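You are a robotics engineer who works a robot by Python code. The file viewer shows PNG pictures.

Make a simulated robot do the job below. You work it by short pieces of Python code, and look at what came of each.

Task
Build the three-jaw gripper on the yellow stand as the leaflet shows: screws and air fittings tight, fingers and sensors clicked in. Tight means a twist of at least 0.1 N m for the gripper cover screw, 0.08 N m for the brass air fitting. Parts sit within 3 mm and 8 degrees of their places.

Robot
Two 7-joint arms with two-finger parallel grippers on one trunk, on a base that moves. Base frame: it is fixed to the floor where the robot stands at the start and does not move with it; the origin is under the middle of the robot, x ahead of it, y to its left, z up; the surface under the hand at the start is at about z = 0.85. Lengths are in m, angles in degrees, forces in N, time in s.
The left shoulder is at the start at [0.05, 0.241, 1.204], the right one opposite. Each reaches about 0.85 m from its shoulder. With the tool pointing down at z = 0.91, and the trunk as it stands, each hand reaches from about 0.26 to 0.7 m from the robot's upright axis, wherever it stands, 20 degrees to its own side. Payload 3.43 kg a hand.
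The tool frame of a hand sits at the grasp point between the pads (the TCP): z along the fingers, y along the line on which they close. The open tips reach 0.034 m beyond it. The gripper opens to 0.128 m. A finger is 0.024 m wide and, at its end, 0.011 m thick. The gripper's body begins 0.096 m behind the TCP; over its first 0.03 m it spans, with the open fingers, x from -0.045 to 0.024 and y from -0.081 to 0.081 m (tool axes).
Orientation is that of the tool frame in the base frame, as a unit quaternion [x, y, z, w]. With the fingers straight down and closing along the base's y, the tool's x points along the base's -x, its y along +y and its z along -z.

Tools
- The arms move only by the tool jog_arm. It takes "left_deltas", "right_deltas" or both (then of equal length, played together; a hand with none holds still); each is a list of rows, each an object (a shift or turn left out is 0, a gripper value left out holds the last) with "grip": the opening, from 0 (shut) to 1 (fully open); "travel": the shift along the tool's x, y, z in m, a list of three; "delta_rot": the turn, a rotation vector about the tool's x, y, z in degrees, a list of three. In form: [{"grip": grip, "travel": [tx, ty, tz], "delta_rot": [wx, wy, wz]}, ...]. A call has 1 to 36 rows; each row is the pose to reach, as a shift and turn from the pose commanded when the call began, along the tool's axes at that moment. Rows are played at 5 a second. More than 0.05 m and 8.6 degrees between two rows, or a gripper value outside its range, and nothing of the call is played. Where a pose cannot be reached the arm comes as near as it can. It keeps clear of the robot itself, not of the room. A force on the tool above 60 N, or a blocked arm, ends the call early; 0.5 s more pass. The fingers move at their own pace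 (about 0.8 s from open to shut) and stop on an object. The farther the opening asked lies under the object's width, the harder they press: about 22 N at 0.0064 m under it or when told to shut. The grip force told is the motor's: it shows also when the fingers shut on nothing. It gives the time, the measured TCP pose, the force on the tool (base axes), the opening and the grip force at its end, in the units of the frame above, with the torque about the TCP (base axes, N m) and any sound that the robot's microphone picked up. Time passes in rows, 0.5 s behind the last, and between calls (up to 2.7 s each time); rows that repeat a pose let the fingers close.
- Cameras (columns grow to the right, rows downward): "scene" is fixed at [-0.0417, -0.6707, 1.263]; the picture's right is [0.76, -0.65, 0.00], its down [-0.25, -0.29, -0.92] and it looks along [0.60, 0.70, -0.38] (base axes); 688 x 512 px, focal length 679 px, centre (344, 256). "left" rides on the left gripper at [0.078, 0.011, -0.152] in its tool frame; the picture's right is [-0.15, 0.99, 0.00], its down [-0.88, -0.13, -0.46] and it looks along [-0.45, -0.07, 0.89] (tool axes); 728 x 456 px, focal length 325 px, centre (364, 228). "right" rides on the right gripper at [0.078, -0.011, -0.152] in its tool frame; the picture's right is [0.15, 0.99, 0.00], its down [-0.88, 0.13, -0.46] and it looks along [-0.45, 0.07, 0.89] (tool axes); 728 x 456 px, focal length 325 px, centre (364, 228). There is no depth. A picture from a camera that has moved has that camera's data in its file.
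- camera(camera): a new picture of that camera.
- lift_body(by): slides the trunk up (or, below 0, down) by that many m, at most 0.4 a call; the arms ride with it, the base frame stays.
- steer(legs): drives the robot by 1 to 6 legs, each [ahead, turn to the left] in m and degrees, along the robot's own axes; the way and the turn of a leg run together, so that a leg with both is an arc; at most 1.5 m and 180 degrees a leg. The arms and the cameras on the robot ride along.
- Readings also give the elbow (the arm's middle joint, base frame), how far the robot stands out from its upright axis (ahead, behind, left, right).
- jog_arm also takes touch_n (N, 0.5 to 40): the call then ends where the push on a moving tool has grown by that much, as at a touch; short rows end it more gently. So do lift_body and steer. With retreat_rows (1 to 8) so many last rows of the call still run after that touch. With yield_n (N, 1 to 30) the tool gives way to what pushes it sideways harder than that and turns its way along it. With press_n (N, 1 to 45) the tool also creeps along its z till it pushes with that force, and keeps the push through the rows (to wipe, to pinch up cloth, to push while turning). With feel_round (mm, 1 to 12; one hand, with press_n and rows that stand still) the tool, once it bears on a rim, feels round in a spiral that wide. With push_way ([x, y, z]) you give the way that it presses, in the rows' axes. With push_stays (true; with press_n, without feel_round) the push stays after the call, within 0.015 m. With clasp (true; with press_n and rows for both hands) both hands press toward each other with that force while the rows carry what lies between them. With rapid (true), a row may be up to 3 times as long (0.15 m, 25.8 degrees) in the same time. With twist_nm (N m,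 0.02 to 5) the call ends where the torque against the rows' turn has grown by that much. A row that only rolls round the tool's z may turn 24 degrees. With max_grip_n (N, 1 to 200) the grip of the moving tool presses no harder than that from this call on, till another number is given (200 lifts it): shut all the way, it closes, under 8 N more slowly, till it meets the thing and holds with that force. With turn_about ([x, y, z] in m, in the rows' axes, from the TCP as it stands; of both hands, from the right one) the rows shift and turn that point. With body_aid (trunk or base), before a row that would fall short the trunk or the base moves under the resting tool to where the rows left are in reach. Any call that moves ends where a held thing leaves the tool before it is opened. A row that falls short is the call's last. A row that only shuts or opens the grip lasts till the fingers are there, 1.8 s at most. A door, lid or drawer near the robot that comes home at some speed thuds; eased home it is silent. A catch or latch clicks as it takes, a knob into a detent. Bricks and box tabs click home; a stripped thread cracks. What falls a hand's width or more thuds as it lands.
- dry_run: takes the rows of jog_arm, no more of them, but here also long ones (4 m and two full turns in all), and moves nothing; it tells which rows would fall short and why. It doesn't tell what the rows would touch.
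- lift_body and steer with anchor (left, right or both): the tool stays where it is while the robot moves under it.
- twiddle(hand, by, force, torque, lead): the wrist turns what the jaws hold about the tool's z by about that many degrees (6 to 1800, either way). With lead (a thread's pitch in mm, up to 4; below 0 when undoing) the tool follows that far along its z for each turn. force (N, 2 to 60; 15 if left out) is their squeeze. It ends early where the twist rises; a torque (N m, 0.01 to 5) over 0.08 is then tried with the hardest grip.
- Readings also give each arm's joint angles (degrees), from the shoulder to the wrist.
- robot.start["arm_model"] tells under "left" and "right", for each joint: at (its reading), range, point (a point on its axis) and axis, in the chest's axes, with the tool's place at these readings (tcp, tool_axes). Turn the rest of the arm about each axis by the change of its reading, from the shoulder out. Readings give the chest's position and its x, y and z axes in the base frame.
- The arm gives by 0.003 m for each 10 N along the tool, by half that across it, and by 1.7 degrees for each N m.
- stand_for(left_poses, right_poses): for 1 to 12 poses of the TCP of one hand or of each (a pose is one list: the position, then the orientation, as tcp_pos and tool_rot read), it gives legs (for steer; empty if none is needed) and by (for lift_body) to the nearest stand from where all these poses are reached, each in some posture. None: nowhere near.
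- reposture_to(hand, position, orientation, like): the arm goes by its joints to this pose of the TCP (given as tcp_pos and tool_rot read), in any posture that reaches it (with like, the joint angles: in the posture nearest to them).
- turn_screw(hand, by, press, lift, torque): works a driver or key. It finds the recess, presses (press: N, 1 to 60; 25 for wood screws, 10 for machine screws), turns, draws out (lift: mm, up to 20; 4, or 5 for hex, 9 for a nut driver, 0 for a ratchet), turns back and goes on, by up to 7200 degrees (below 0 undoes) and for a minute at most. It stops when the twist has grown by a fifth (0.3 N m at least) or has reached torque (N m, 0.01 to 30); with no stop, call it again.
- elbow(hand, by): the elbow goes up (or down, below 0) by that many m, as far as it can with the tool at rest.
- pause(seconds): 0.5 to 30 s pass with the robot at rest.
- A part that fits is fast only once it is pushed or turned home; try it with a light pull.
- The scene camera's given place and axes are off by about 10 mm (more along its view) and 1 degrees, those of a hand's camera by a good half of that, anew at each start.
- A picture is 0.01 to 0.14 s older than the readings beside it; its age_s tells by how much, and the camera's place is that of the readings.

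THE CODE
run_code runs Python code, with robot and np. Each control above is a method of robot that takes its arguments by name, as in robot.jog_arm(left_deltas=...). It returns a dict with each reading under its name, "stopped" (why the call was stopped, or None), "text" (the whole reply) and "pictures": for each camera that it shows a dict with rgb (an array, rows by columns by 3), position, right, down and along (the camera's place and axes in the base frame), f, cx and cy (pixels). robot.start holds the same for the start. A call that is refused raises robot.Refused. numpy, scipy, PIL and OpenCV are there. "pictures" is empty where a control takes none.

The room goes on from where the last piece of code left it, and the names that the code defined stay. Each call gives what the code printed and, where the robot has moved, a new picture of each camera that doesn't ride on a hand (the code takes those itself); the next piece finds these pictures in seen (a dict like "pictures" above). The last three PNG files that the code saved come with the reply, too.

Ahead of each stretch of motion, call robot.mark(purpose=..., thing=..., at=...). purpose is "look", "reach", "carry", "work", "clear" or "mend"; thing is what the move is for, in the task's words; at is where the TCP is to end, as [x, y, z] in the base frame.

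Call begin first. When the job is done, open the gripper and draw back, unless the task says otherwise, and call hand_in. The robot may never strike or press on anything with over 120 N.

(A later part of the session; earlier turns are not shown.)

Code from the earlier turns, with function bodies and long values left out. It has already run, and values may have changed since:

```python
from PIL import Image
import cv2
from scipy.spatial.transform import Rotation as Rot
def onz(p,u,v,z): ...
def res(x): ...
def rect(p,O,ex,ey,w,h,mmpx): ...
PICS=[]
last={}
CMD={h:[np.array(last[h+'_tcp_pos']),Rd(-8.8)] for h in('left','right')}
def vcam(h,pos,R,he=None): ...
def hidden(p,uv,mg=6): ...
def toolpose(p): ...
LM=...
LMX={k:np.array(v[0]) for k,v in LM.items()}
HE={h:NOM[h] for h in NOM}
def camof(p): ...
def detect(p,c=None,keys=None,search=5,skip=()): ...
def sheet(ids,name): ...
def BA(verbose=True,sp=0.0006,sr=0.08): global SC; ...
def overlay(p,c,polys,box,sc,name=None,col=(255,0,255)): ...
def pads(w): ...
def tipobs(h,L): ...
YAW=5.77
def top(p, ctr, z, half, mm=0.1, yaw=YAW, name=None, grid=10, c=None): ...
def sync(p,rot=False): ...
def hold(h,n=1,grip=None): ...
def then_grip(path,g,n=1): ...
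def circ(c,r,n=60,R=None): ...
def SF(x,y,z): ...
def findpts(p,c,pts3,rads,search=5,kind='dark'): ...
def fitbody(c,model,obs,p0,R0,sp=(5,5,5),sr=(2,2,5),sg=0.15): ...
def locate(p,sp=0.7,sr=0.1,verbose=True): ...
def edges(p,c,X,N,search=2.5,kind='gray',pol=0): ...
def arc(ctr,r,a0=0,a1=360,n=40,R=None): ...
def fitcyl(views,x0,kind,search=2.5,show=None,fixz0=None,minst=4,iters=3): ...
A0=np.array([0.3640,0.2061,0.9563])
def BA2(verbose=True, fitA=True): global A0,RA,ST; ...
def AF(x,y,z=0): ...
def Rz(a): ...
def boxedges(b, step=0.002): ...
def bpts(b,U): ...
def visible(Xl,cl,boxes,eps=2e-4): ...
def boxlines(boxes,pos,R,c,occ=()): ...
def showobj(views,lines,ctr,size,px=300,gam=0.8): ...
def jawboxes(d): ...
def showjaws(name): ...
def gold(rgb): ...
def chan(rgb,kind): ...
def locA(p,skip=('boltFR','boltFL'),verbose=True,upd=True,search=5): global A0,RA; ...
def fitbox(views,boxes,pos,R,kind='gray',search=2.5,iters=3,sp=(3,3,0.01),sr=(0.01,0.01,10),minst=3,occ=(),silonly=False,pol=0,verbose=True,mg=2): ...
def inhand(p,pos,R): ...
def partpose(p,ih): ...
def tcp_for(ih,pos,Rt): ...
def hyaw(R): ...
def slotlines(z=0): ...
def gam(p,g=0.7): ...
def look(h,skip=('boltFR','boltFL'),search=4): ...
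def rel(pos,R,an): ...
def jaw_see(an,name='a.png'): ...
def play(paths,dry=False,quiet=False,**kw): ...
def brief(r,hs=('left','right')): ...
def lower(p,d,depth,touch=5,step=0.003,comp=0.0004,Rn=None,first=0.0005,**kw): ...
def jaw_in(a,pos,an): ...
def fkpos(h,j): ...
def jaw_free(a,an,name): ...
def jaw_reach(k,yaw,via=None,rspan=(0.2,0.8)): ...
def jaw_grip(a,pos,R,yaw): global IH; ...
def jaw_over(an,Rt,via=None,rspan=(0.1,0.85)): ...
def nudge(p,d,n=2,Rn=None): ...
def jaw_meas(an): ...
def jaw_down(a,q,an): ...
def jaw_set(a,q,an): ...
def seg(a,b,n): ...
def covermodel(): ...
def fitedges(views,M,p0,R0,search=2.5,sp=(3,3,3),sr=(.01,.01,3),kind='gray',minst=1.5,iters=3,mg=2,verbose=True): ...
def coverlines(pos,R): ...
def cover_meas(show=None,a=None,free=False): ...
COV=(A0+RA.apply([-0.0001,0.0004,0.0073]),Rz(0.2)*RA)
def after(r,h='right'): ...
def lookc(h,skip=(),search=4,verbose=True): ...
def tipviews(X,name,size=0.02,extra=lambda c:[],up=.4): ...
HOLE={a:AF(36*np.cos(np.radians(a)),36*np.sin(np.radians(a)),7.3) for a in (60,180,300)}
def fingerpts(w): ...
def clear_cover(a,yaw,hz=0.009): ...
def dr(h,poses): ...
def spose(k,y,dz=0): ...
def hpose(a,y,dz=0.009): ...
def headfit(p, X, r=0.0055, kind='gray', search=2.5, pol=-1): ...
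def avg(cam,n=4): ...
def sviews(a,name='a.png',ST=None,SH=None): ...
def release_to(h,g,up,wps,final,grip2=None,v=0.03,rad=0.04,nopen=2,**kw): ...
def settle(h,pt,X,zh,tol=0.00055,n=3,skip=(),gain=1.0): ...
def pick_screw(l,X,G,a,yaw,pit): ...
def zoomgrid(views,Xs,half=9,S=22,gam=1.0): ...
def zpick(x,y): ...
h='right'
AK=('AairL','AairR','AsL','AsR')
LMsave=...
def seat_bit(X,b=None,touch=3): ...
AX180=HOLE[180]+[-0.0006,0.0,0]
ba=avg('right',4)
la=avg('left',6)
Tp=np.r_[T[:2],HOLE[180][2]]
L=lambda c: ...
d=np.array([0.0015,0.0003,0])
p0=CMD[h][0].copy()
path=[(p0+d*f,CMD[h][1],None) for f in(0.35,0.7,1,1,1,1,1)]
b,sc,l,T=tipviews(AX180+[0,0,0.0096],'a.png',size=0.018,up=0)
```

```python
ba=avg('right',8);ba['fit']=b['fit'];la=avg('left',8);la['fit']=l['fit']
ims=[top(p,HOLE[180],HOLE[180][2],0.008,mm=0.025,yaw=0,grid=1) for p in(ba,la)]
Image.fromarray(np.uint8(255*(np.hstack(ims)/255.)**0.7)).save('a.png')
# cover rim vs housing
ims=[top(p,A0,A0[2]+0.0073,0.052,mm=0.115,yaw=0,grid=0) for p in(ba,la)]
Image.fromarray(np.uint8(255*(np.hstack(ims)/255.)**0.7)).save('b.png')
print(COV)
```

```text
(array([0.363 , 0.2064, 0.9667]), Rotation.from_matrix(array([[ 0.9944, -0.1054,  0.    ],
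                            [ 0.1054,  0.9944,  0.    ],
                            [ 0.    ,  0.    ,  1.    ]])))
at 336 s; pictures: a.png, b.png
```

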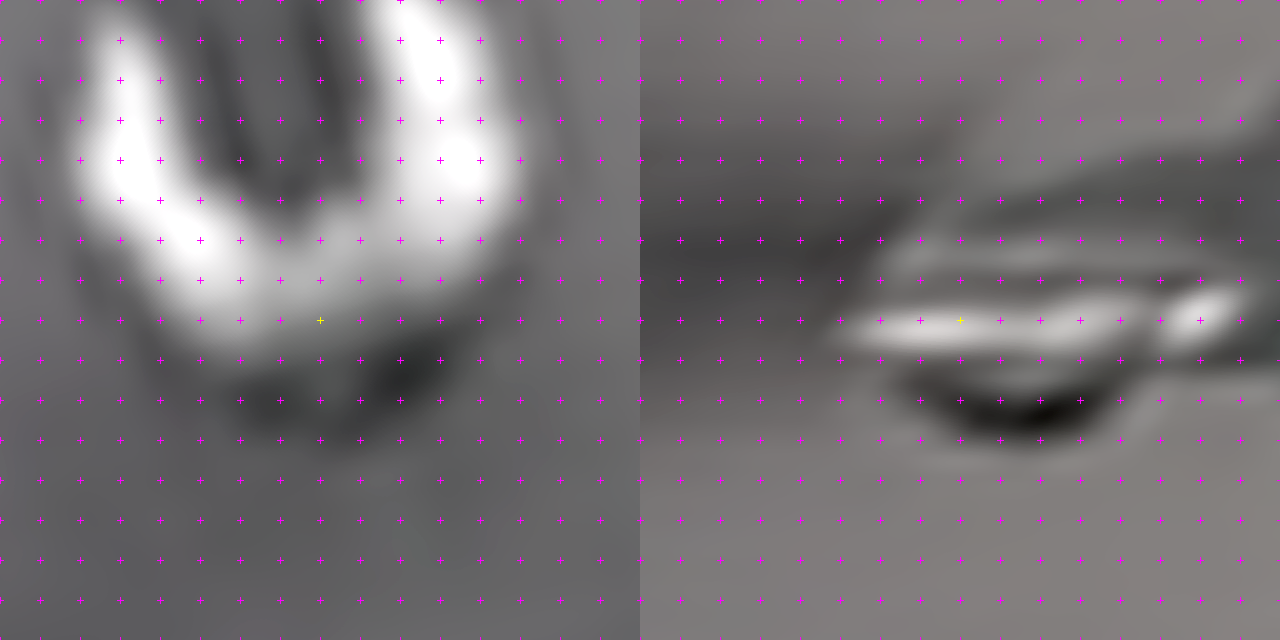

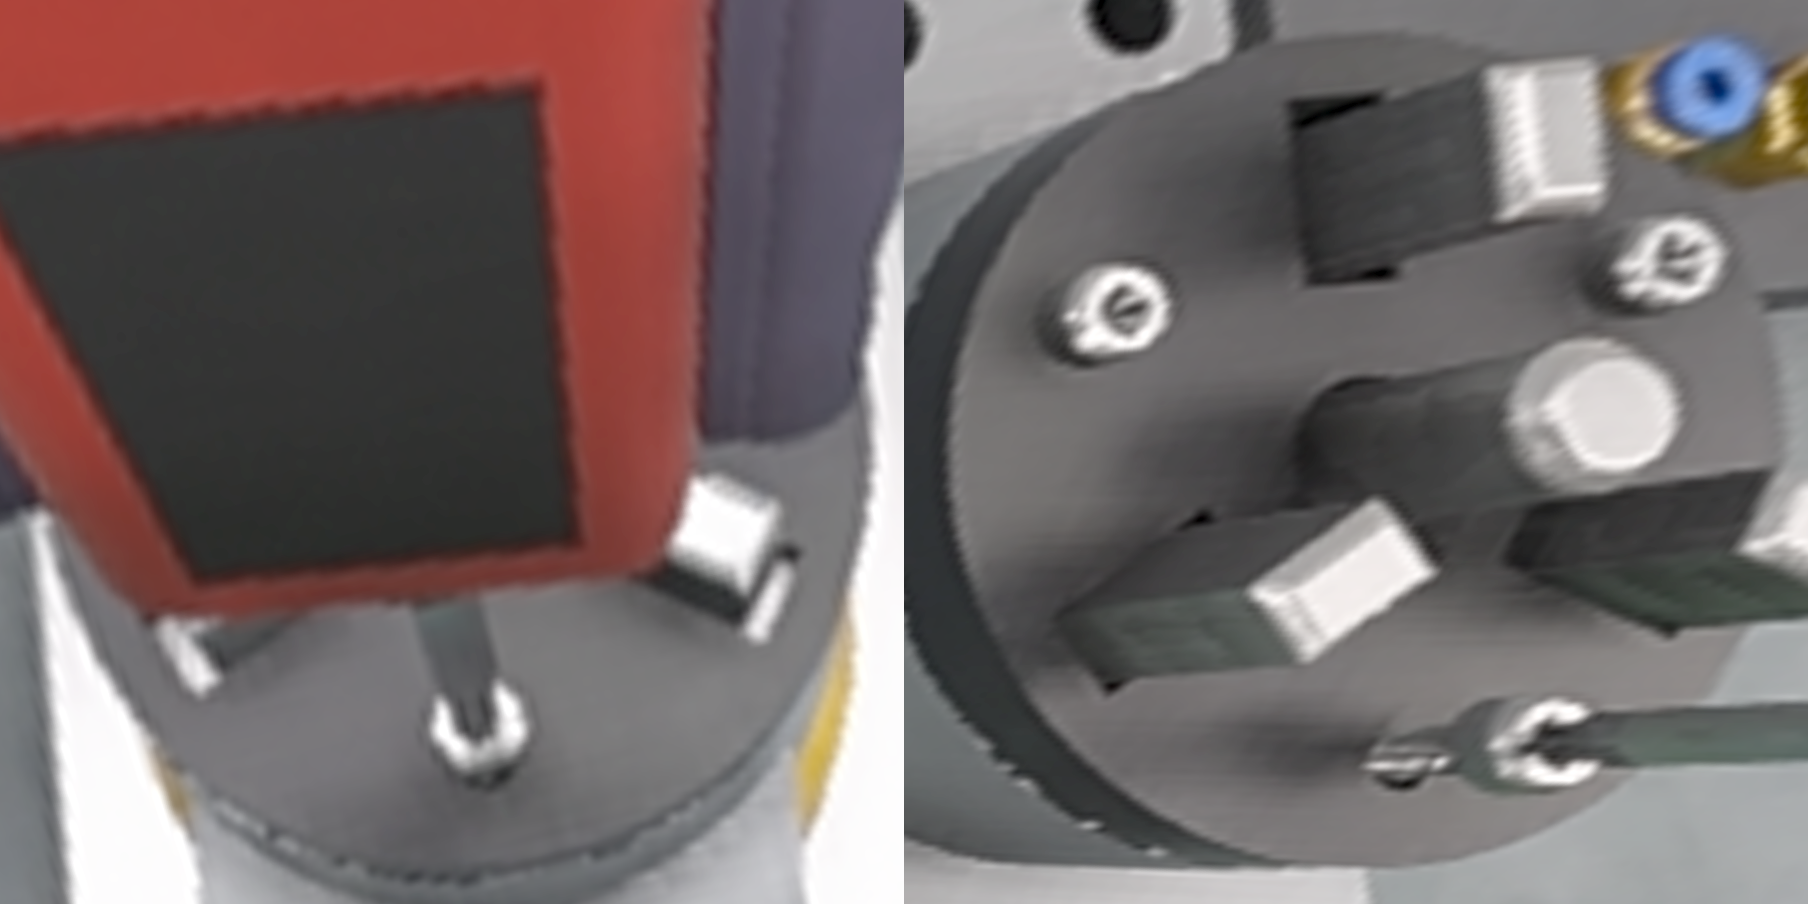

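```python
p0=CMD[h][0].copy();T0=T.copy()
pts=[(2.1,-0.7),(2.1,-1.4),(1.7,-2.0),(1.1,-2.2),(0.5,-1.8),(0,-1.1),(-0.4,-0.4),(-0.8,0.1),(-0.9,0.3),(-0.9,0.3),(-0.9,0.3),(-0.9,0.3)]
path=[(p0+np.r_[HOLE[180][:2]+np.array(q)/1000-T0[:2],0],CMD[h][1],None) for q in pts]
r=play({h:path},press_n=3)
b,sc,l,T=tipviews(AX180+[0,0,0.0096],'a.png',size=0.018,up=0)
```

```text
t=338.7 stop=None
 right: p=[0.3262, 0.205, 1.1288] F=[-0.1, 0.8, -1.2] T=[0.0, 0.02, 0.01] w=0.0422 g=22.2 j=[119.8, 0.3, -86.7, 97.9, 120.1, -89.4, 83.6]
   right 303 [0.327  0.2042 1.1295] vs cmd [-0.  -0.   0.7] {'boltNR': 0.0, 'boltNL': 0.1, 'or1': 0.1, 'trR': 0.0}
  tip - target mm [ 0.49  1.12 -1.05]
at 339 s; pictures: scene, a.png
```

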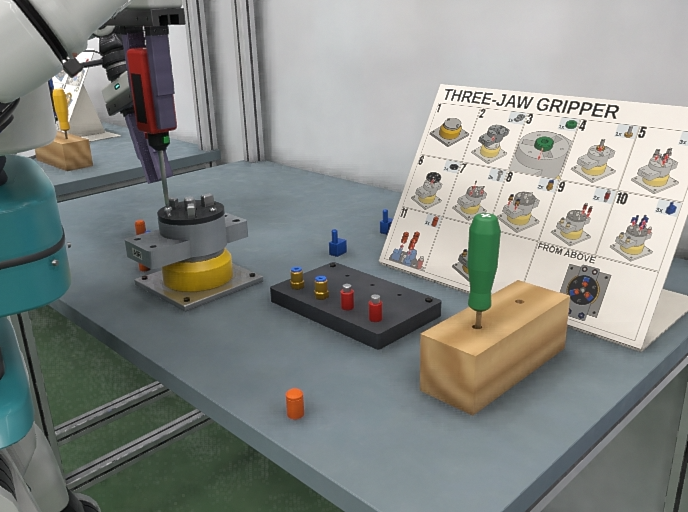

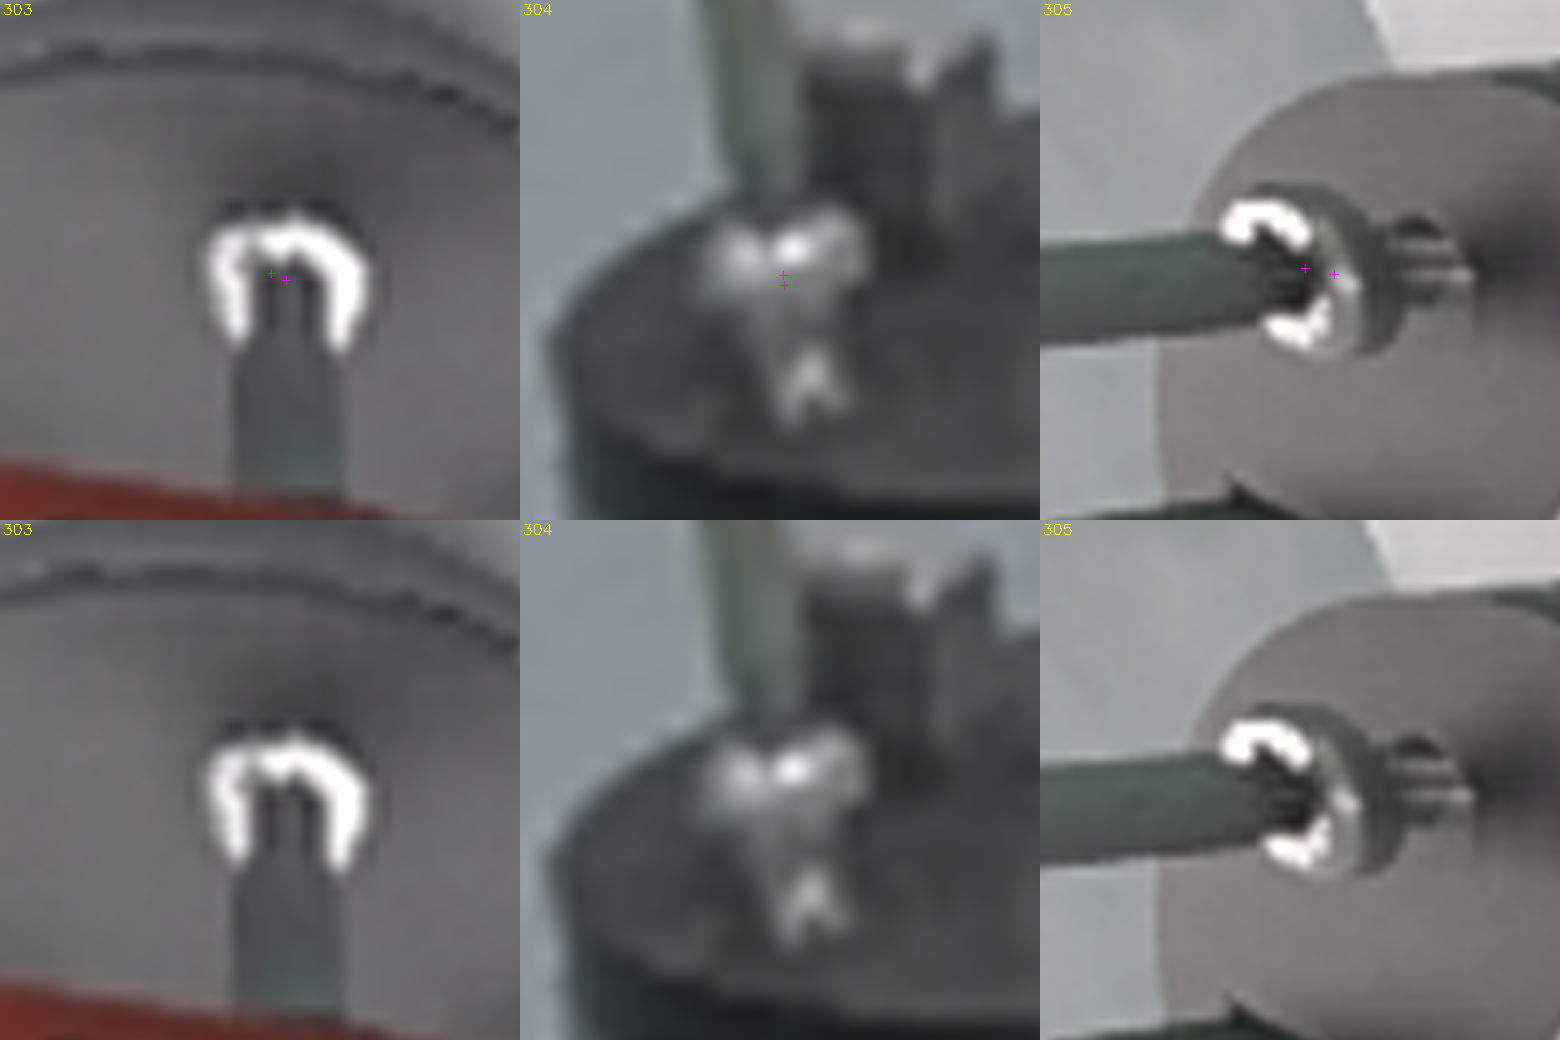

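```python
d=np.array([-0.0005,-0.0010,0]);p0=CMD[h][0].copy()
path=[(p0+d*f,CMD[h][1],None) for f in(0.35,0.7,1,1,1,1,1)]
r=play({h:path},press_n=6)
b,sc,l,T=tipviews(AX180+[0,0,0.0096],'a.png',size=0.018,up=0)
```

```text
t=340.3 stop=None
 right: p=[0.3249, 0.2029, 1.1307] F=[-1.1, 1.9, 2.0] T=[0.11, 0.17, -0.01] w=0.0422 g=21.6 j=[119.6, 0.6, -86.6, 98.2, 120.1, -89.3, 83.6]
   right 306 [0.3257 0.203  1.1297] vs cmd [-0.9 -0.2 -1. ] {'boltNR': 0.1, 'boltNL': 0.0, 'or1': 0.3, 'trR': 0.0}
  tip - target mm [-1.23  0.64 -0.85]
at 340 s; pictures: scene, a.png
```

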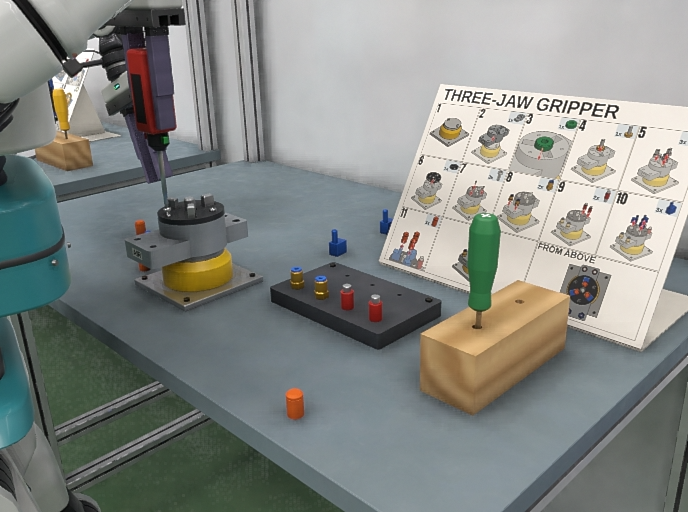

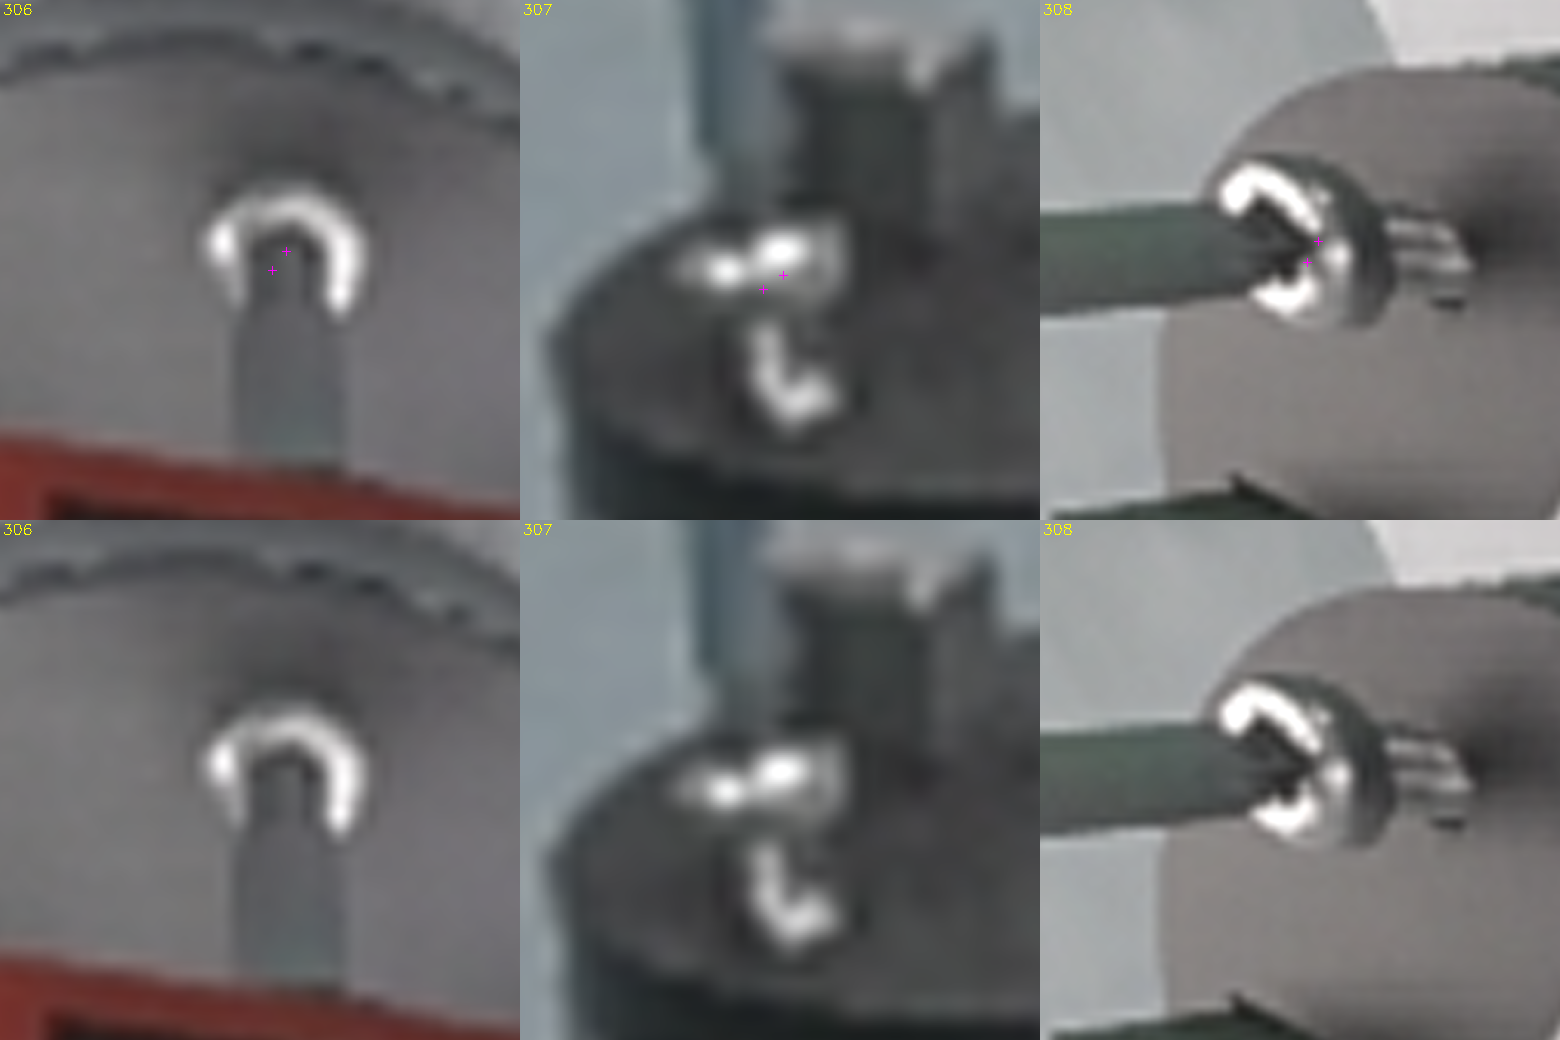

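```python
def headto(q,n=6,press=4,still=3):
    global b,sc,l,T
    d=np.r_[HOLE[180][:2]+np.array(q)/1000-T[:2],0];p0=CMD[h][0].copy()
    path=[(p0+d*f,CMD[h][1],None) for f in list(np.linspace(0,1,n+1)[1:])+[1]*still]
    r=play({h:path},press_n=press);print('mean',r.get('right_mean force'))
    b,sc,l,T=tipviews(HOLE[180]+[0,0,0.0096],'a.png',size=0.018,up=0)
headto((2.5,-2.3),n=7)
```

```text
t=342.5 stop=None
 right: p=[0.3295, 0.1995, 1.1287] F=[-0.9, 0.8, -1.8] T=[-0.01, 0.08, -0.02] w=0.0422 g=21.9 j=[119.4, 0.9, -86.9, 98.0, 119.7, -89.6, 83.0]
mean [-0.65, 0.48, -1.83]
   right 309 [0.3304 0.1999 1.1285] vs cmd [-0.4 -0.4 -0.2] {'boltNR': 0.1, 'boltNL': 0.1, 'or1': 0.3, 'trR': 0.0}
  tip - target mm [ 3.32 -3.32 -1.99]
at 343 s; pictures: scene, a.png
```

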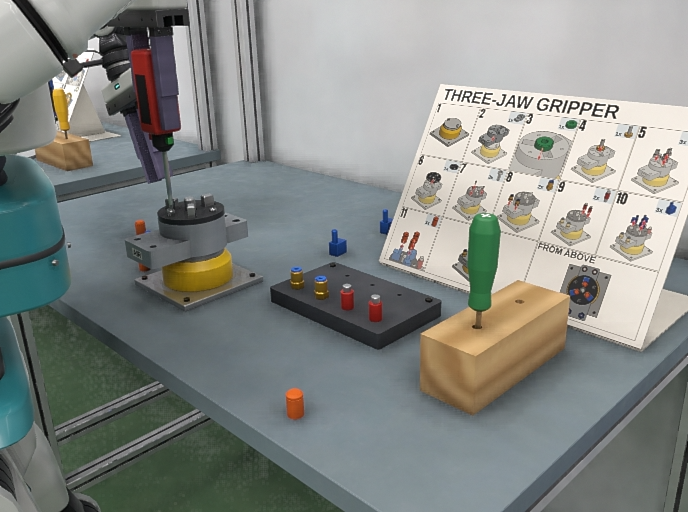

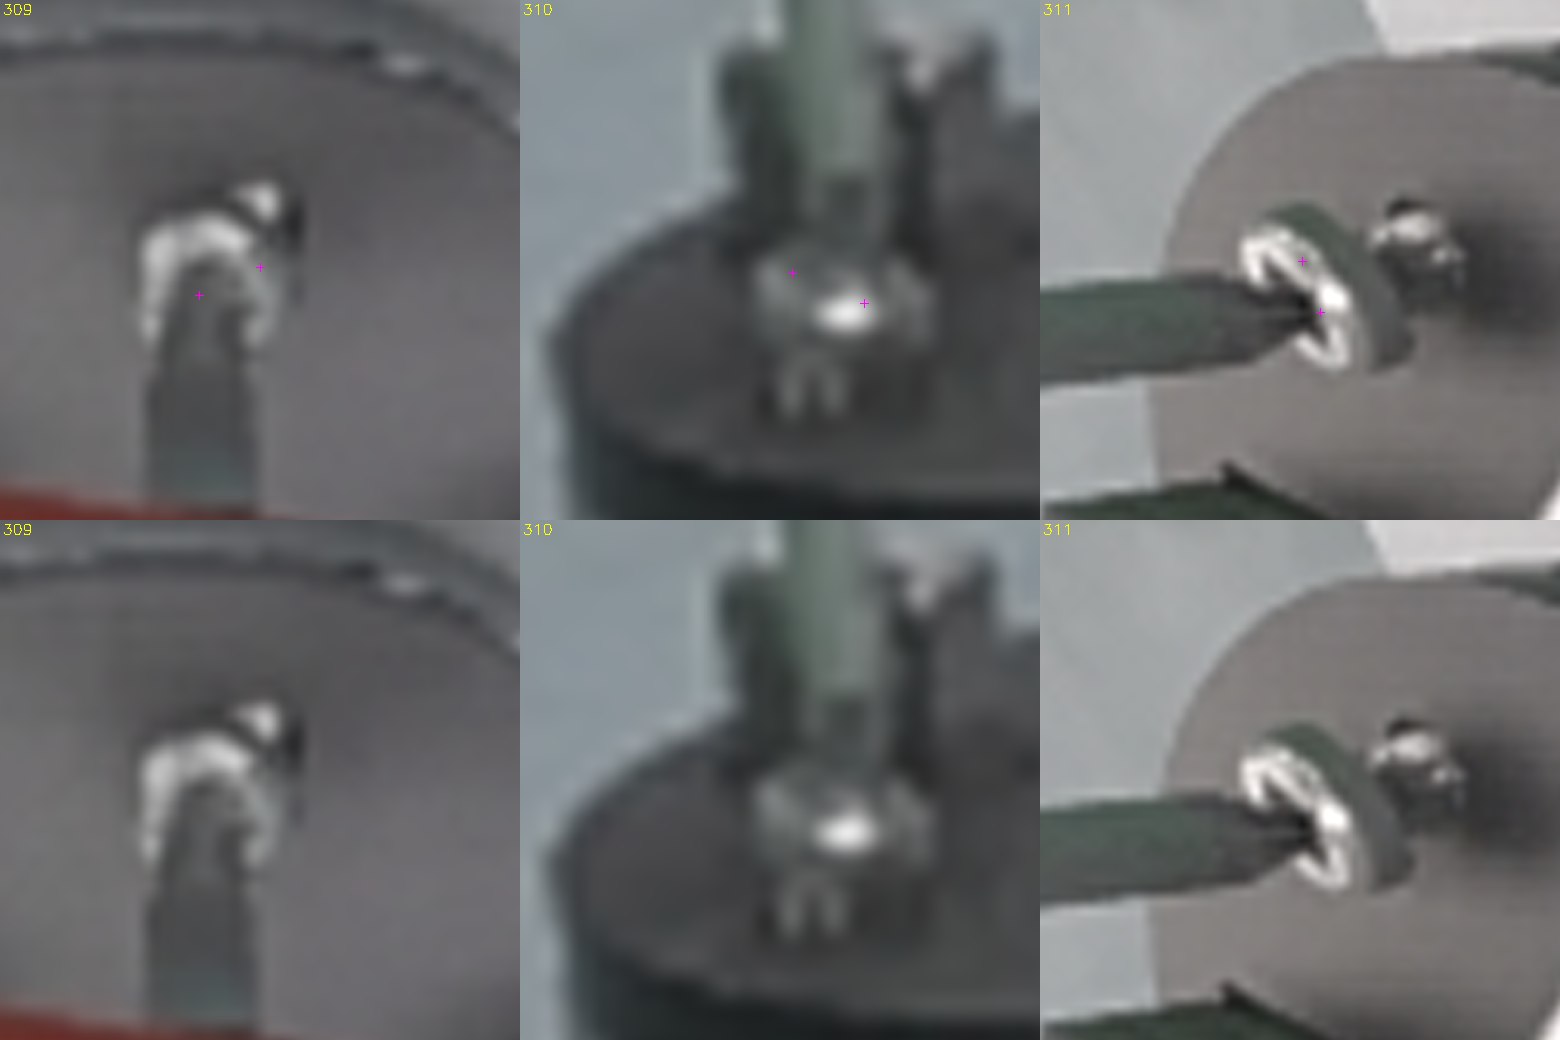

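```python
headto((-0.1,-0.6),n=7,press=4,still=3)
```

```text
t=344.7 stop=None
 right: p=[0.3277, 0.2033, 1.1274] F=[-0.6, -0.1, 2.2] T=[-0.02, 0.09, -0.01] w=0.0422 g=22.0 j=[119.4, 0.6, -86.8, 98.4, 119.7, -89.2, 83.7]
mean [0.26, 0.06, 0.96]
   right 312 [0.3273 0.2028 1.1272] vs cmd [-0.2 -0.2 -0.2] {'boltNR': 0.1, 'boltNL': 0.1, 'or1': 0.2, 'trR': 0.1}
  tip - target mm [ 0.   -0.19 -3.34]
at 345 s; pictures: scene, a.png
```

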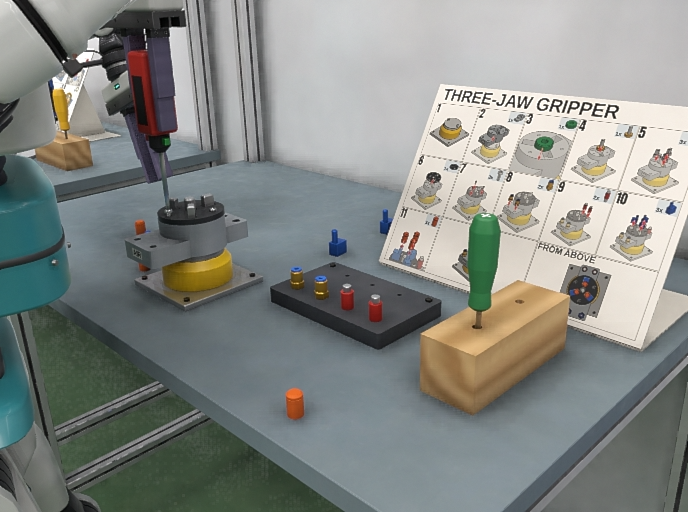

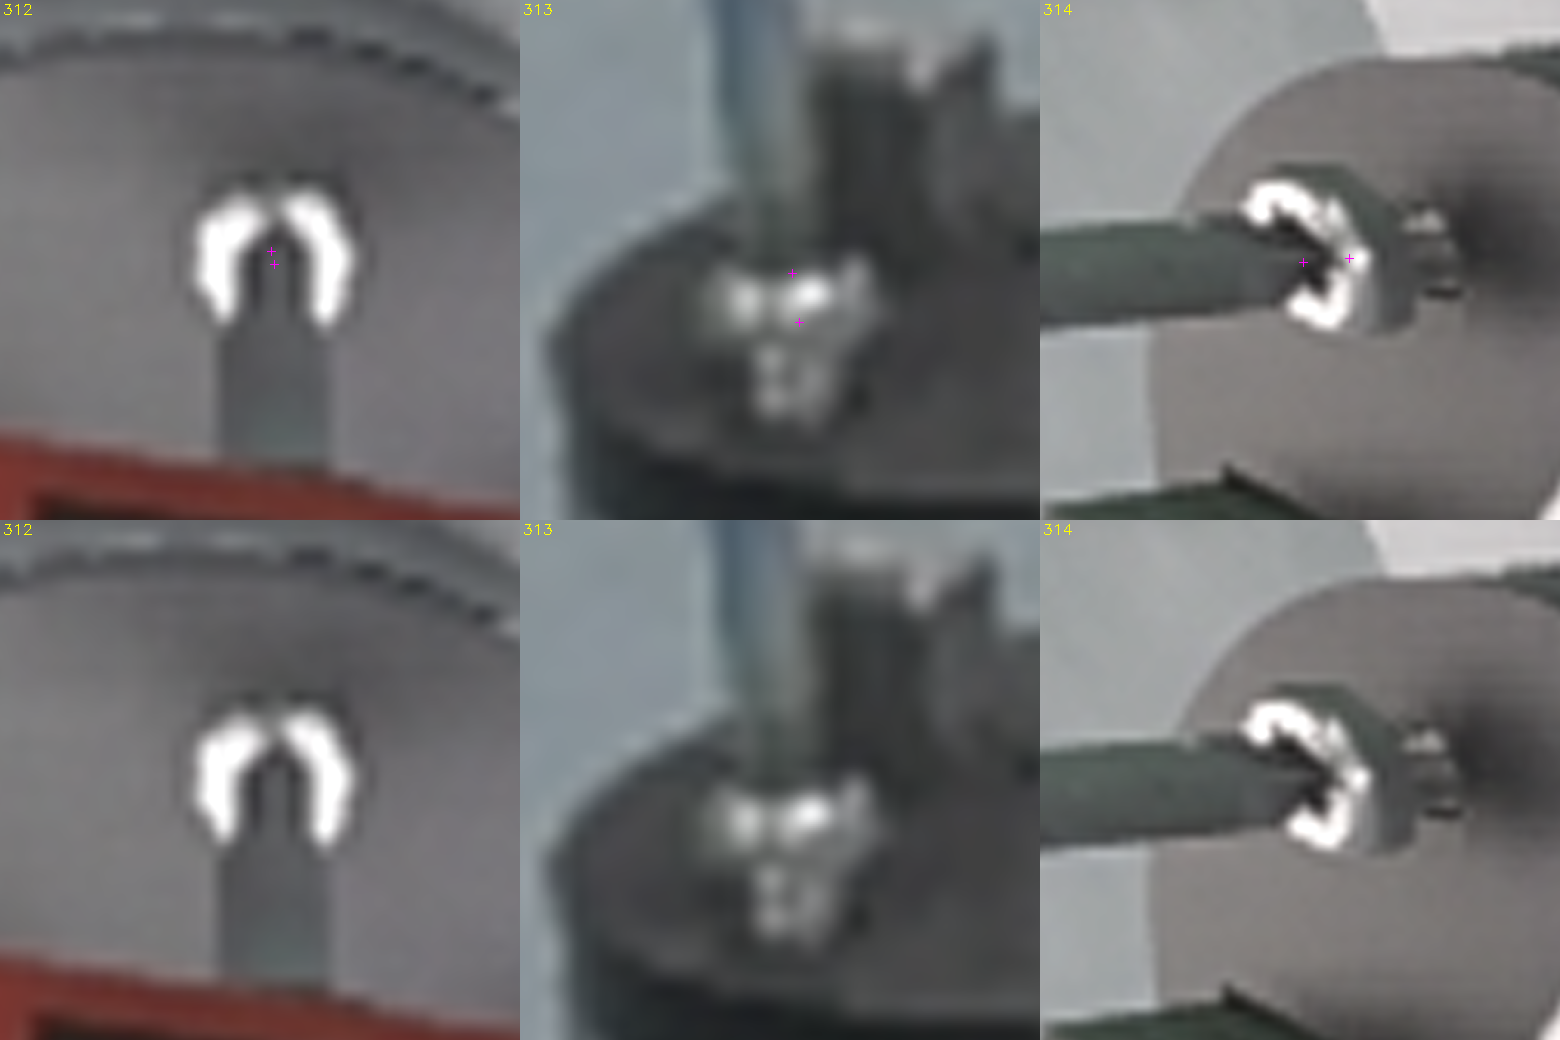

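```python
z0=last['right_tcp_pos'][2]
CMD[h][0]=CMD[h][0]+[-0.0004,0,0]
r=play({h:[(CMD[h][0]+[-0.0003,0,0],CMD[h][1],None)]*18},press_n=15);print(r['right_mean force'],'sank',(z0-last['right_tcp_pos'][2])*1000);print(r['text'][-150:])
b,sc,l,T=tipviews(HOLE[180]+[0,0,0.0047],'a.png',size=0.018,up=0)
```

```text
t=348.6 stop=None
 right: p=[0.326, 0.2029, 1.1205] F=[-1.6, -0.1, 8.7] T=[-0.03, 0.14, 0.15] w=0.0418 g=22.2 j=[118.8, 0.5, -87.2, 98.9, 119.0, -88.7, 84.0]
[-0.62, -0.17, 10.42] sank 6.899999999999906
0.293]
chest position: [0.0256, 0.1756, 1.2038]
chest axes: [[0.9883, -0.1526, 0.0005], [0.1526, 0.9883, 0.0001], [-0.0005, 0.0, 1.0]]
stops so far: 1
   right 315 [0.3269 0.2029 1.1212] vs cmd [ 0.2 -0.1  0.7] {'boltNR': 0.1, 'boltNL': 0.1, 'or1': 0.2, 'trR': 0.0}
  tip - target mm [-0.19 -0.06 -4.43]
at 349 s; pictures: scene, a.png
```

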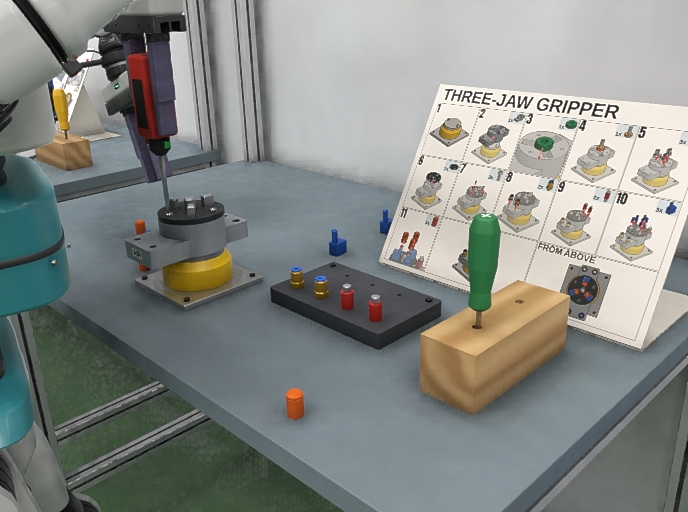

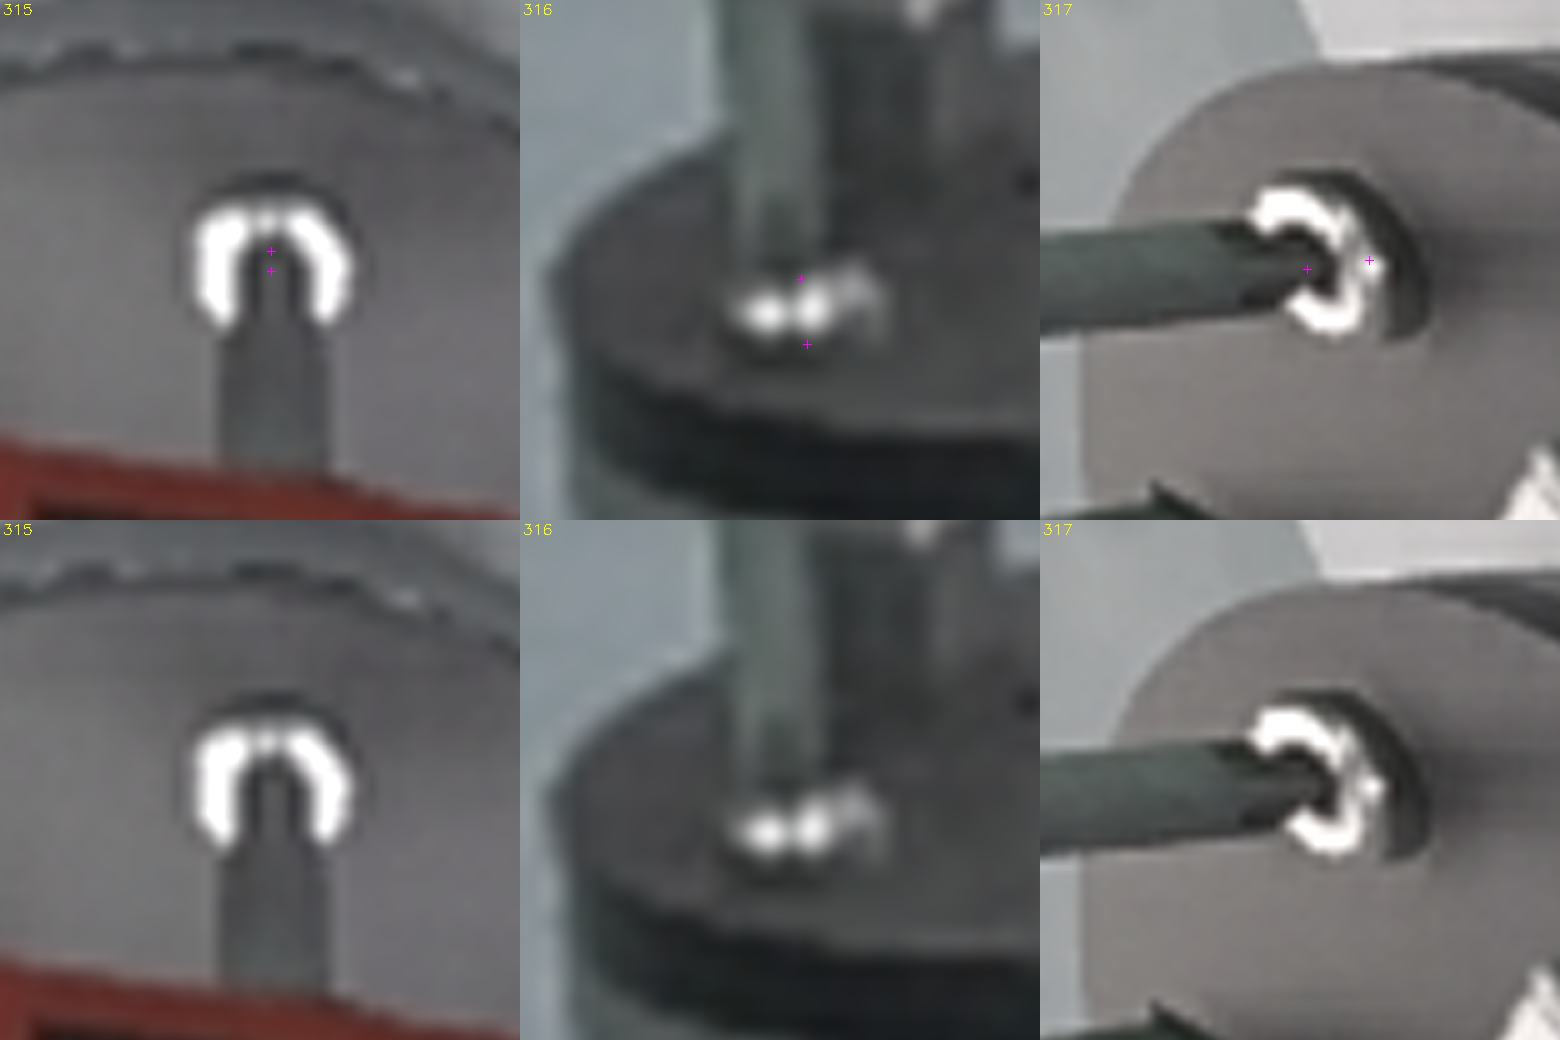

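```python
p=PICS[202];c=vcam('left',np.zeros(3),Rot.identity(),HE);c['rgb']=p['rgb']
im=rect(c,np.array([0.012,-0.05,0.04]),np.array([0,1.,0]),np.array([0,0,-1.]),0.1,0.09,0.1).copy()
for y in range(-50,51,10):
    for z in range(40,-51,-10):cv2.drawMarker(im,((y+50)*10,(40-z)*10),(255,0,255) if y or z else (255,255,0),cv2.MARKER_CROSS,7)
Image.fromarray(np.uint8(255*(im/255.)**.7)).save('a.png');print(p['w'])
V=[PICS[i] for i in(104,133,109,200,202,98)]+[PICS[201]]
FIT={'L':np.array([0.439,0.052,0.885]),'R':np.array([0.444,0.0025,0.885])};SEN={'L':np.array([0.449,-0.047,0.887]),'R':np.array([0.454,-0.097,0.887])}
rows=[showobj([PICS[i] for i in(104,133,109,200,201)],lambda c:[],X,0.022,px=380) for X in list(FIT.values())+list(SEN.values())]
Image.fromarray(np.vstack(rows)).save('b.png')
```

```text
0.0303
at 349 s; pictures: a.png, b.png
```

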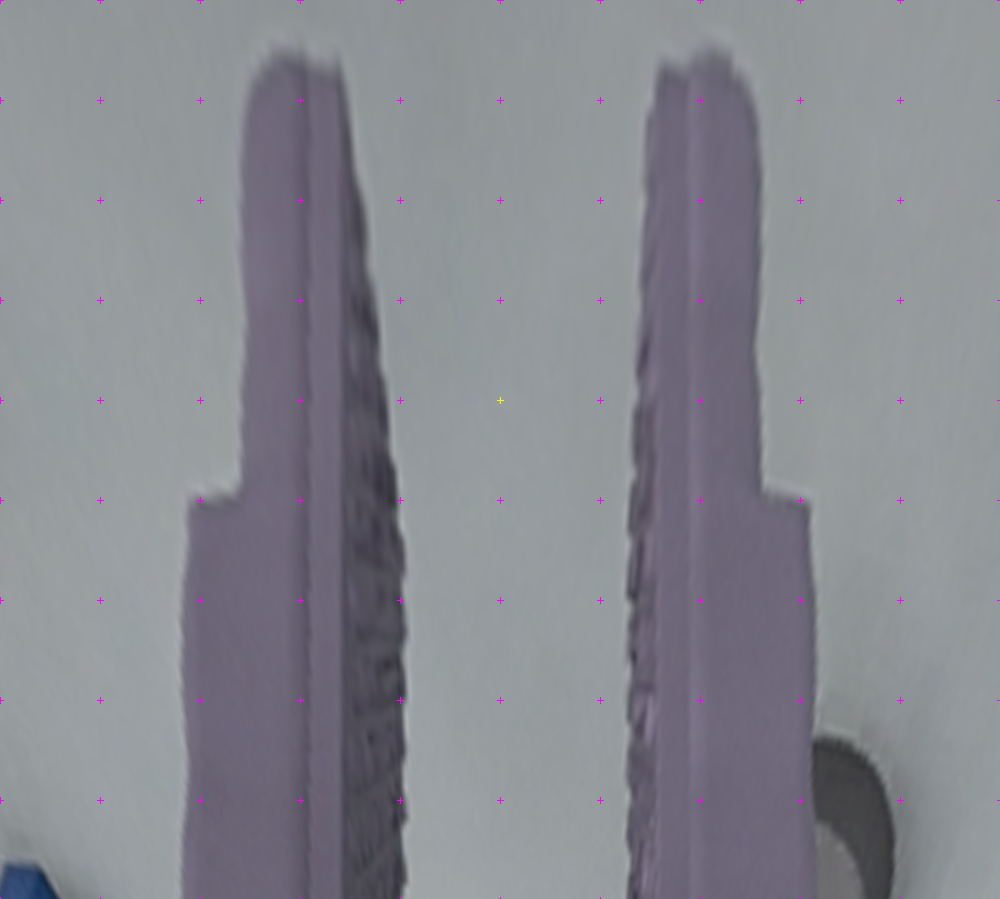

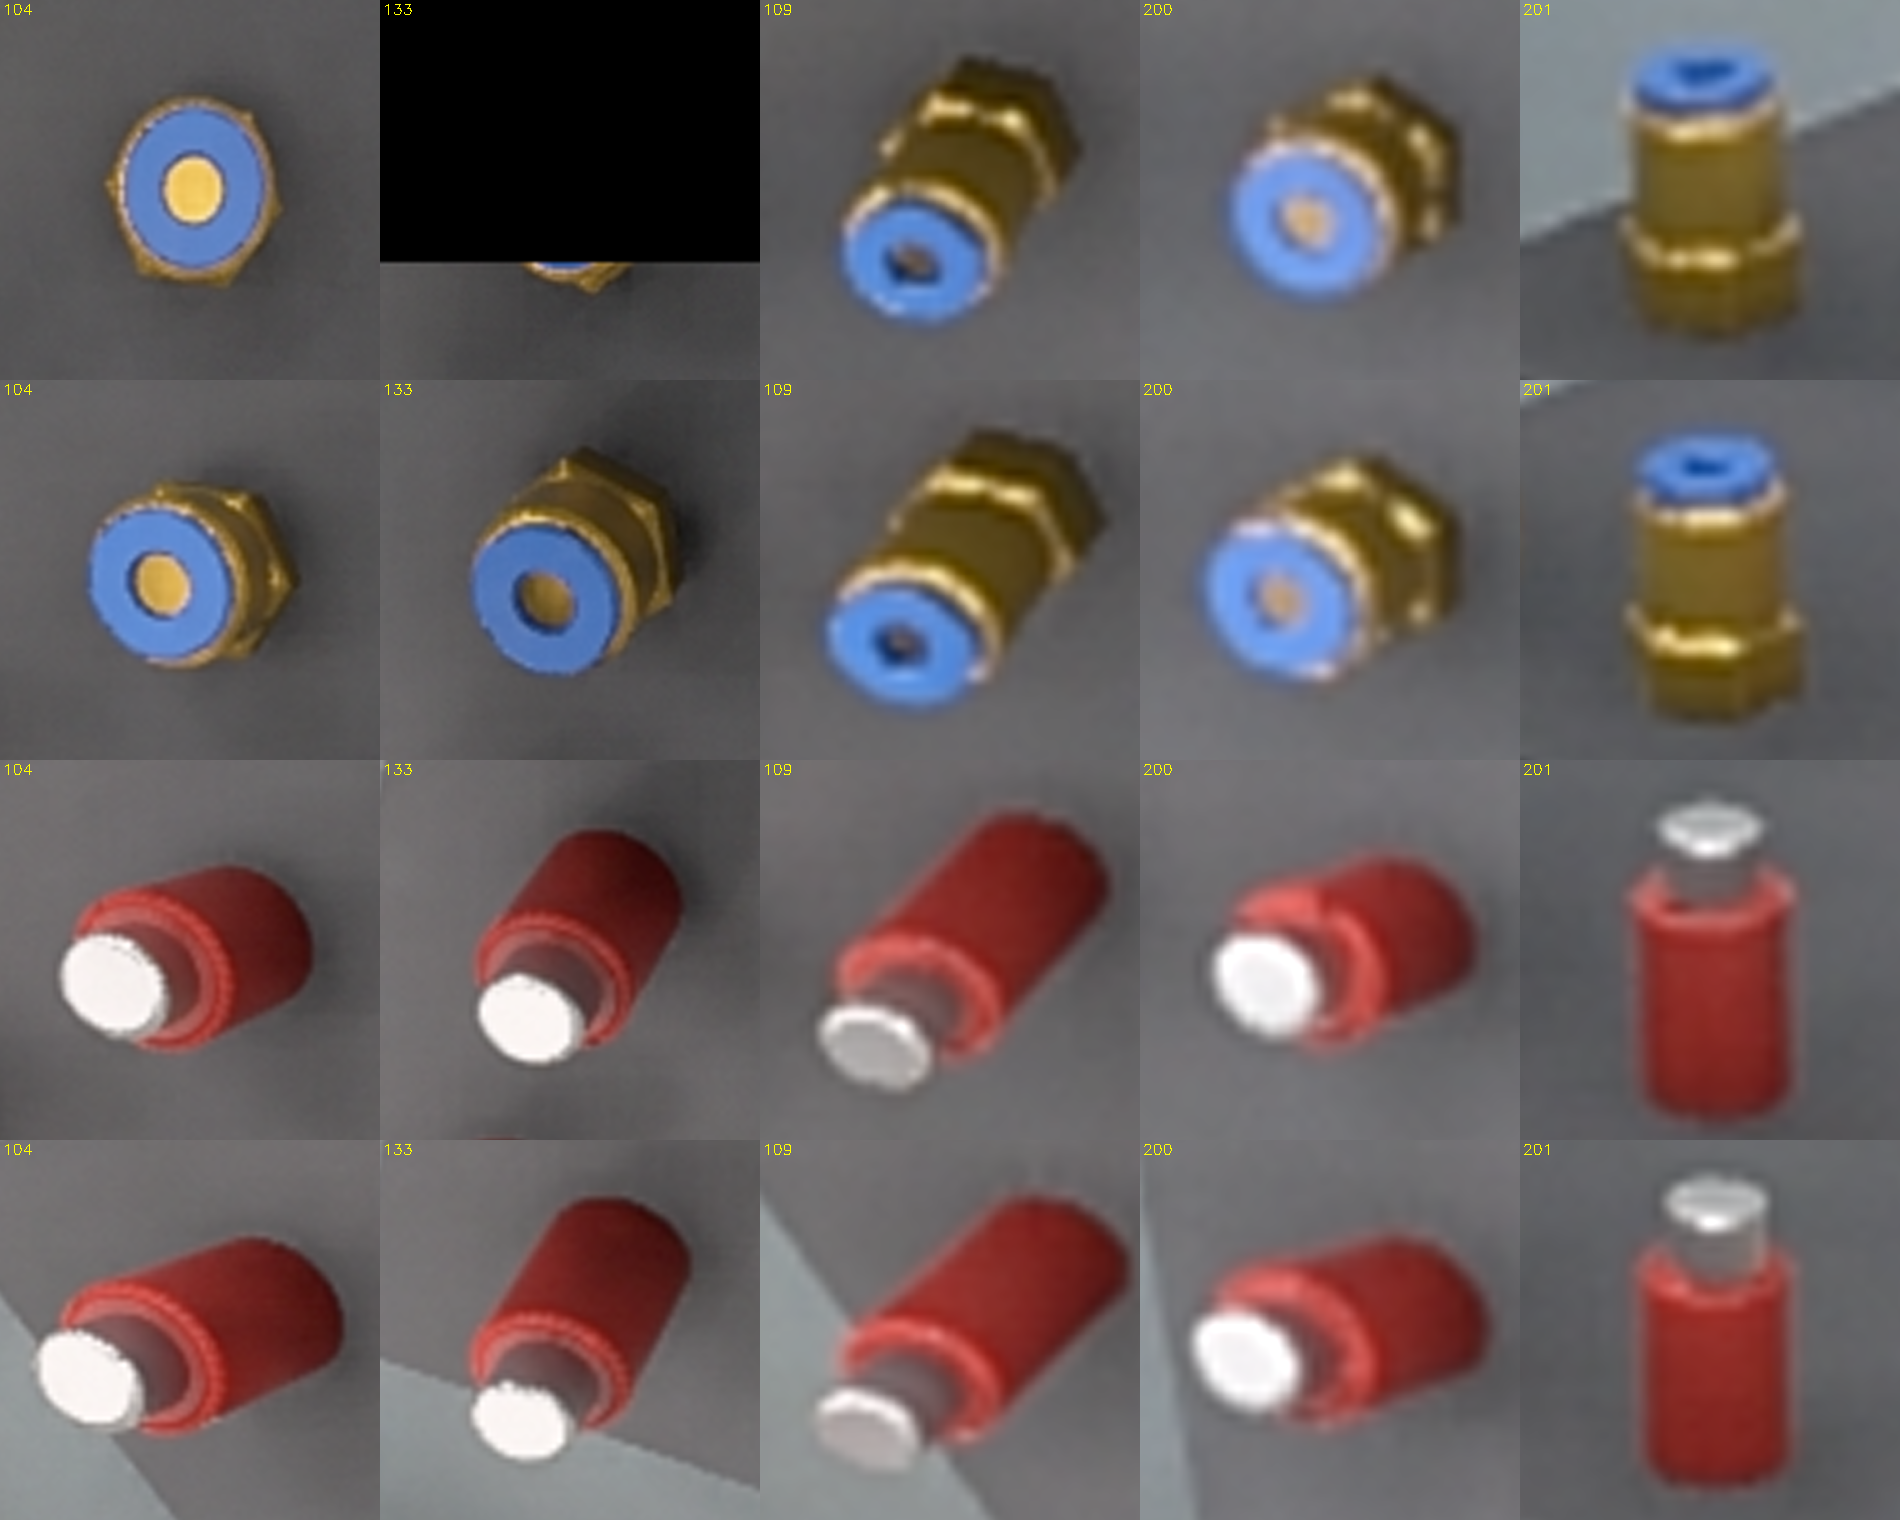

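```python
P_=lambda *ids:[PICS[i] for i in ids]
FC={};SC_={}
for k,ids in(('L',(104,109,200,98,201)),('R',(104,133,109,200,98,201))):
    FC[k]=fitcyl(P_(*ids),[FIT[k][0],FIT[k][1],0.8945,0.8975,0.0077],'blue')
for k in'LR':
    SC_[k]=fitcyl(P_(104,133,109,200,98,201,171),[SEN[k][0],SEN[k][1],0.870,0.894,0.0085],'red')
def hexl(xy,z,af,ang): t=np.radians(ang+30+60*np.arange(7));return np.stack([xy[0]+af/2/np.cos(np.pi/6)*np.cos(t),xy[1]+af/2/np.cos(np.pi/6)*np.sin(t),0*t+z],1)
ims=[top(PICS[104],FC['L'],0.879,0.014,mm=0.05,grid=2),top(PICS[104],FC['R'],0.879,0.014,mm=0.05,grid=2),top(PICS[133],FC['R'],0.879,0.014,mm=0.05,grid=2)]
Image.fromarray(np.uint8(255*(np.hstack(ims)/255.)**.7)).save('a.png')
rows=[showobj(P_(104,109,200,201),lambda c,k=k:[hexl(FC[k],0.870,.018,YAW),hexl(FC[k],0.879,.018,YAW),circ(np.r_[FC[k][:2],FC[k][3]],FC[k][4]),circ(np.r_[FC[k][:2],FC[k][2]],.0085)],FIT[k],0.022,px=450) for k in 'LR']
Image.fromarray(np.vstack(rows)).save('b.png')
```

```text
cyl [0.4393 0.0523 0.8974 0.8996 0.0075] rms 0.51 233
cyl [0.4443 0.0029 0.8974 0.9004 0.0074] rms 0.45 268
cyl [ 0.4493 -0.0471  0.872   0.8956  0.0083] rms 0.54 251
cyl [ 0.4544 -0.0971  0.8718  0.8944  0.0084] rms 0.56 244
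at 349 s; pictures: a.png, b.png
```

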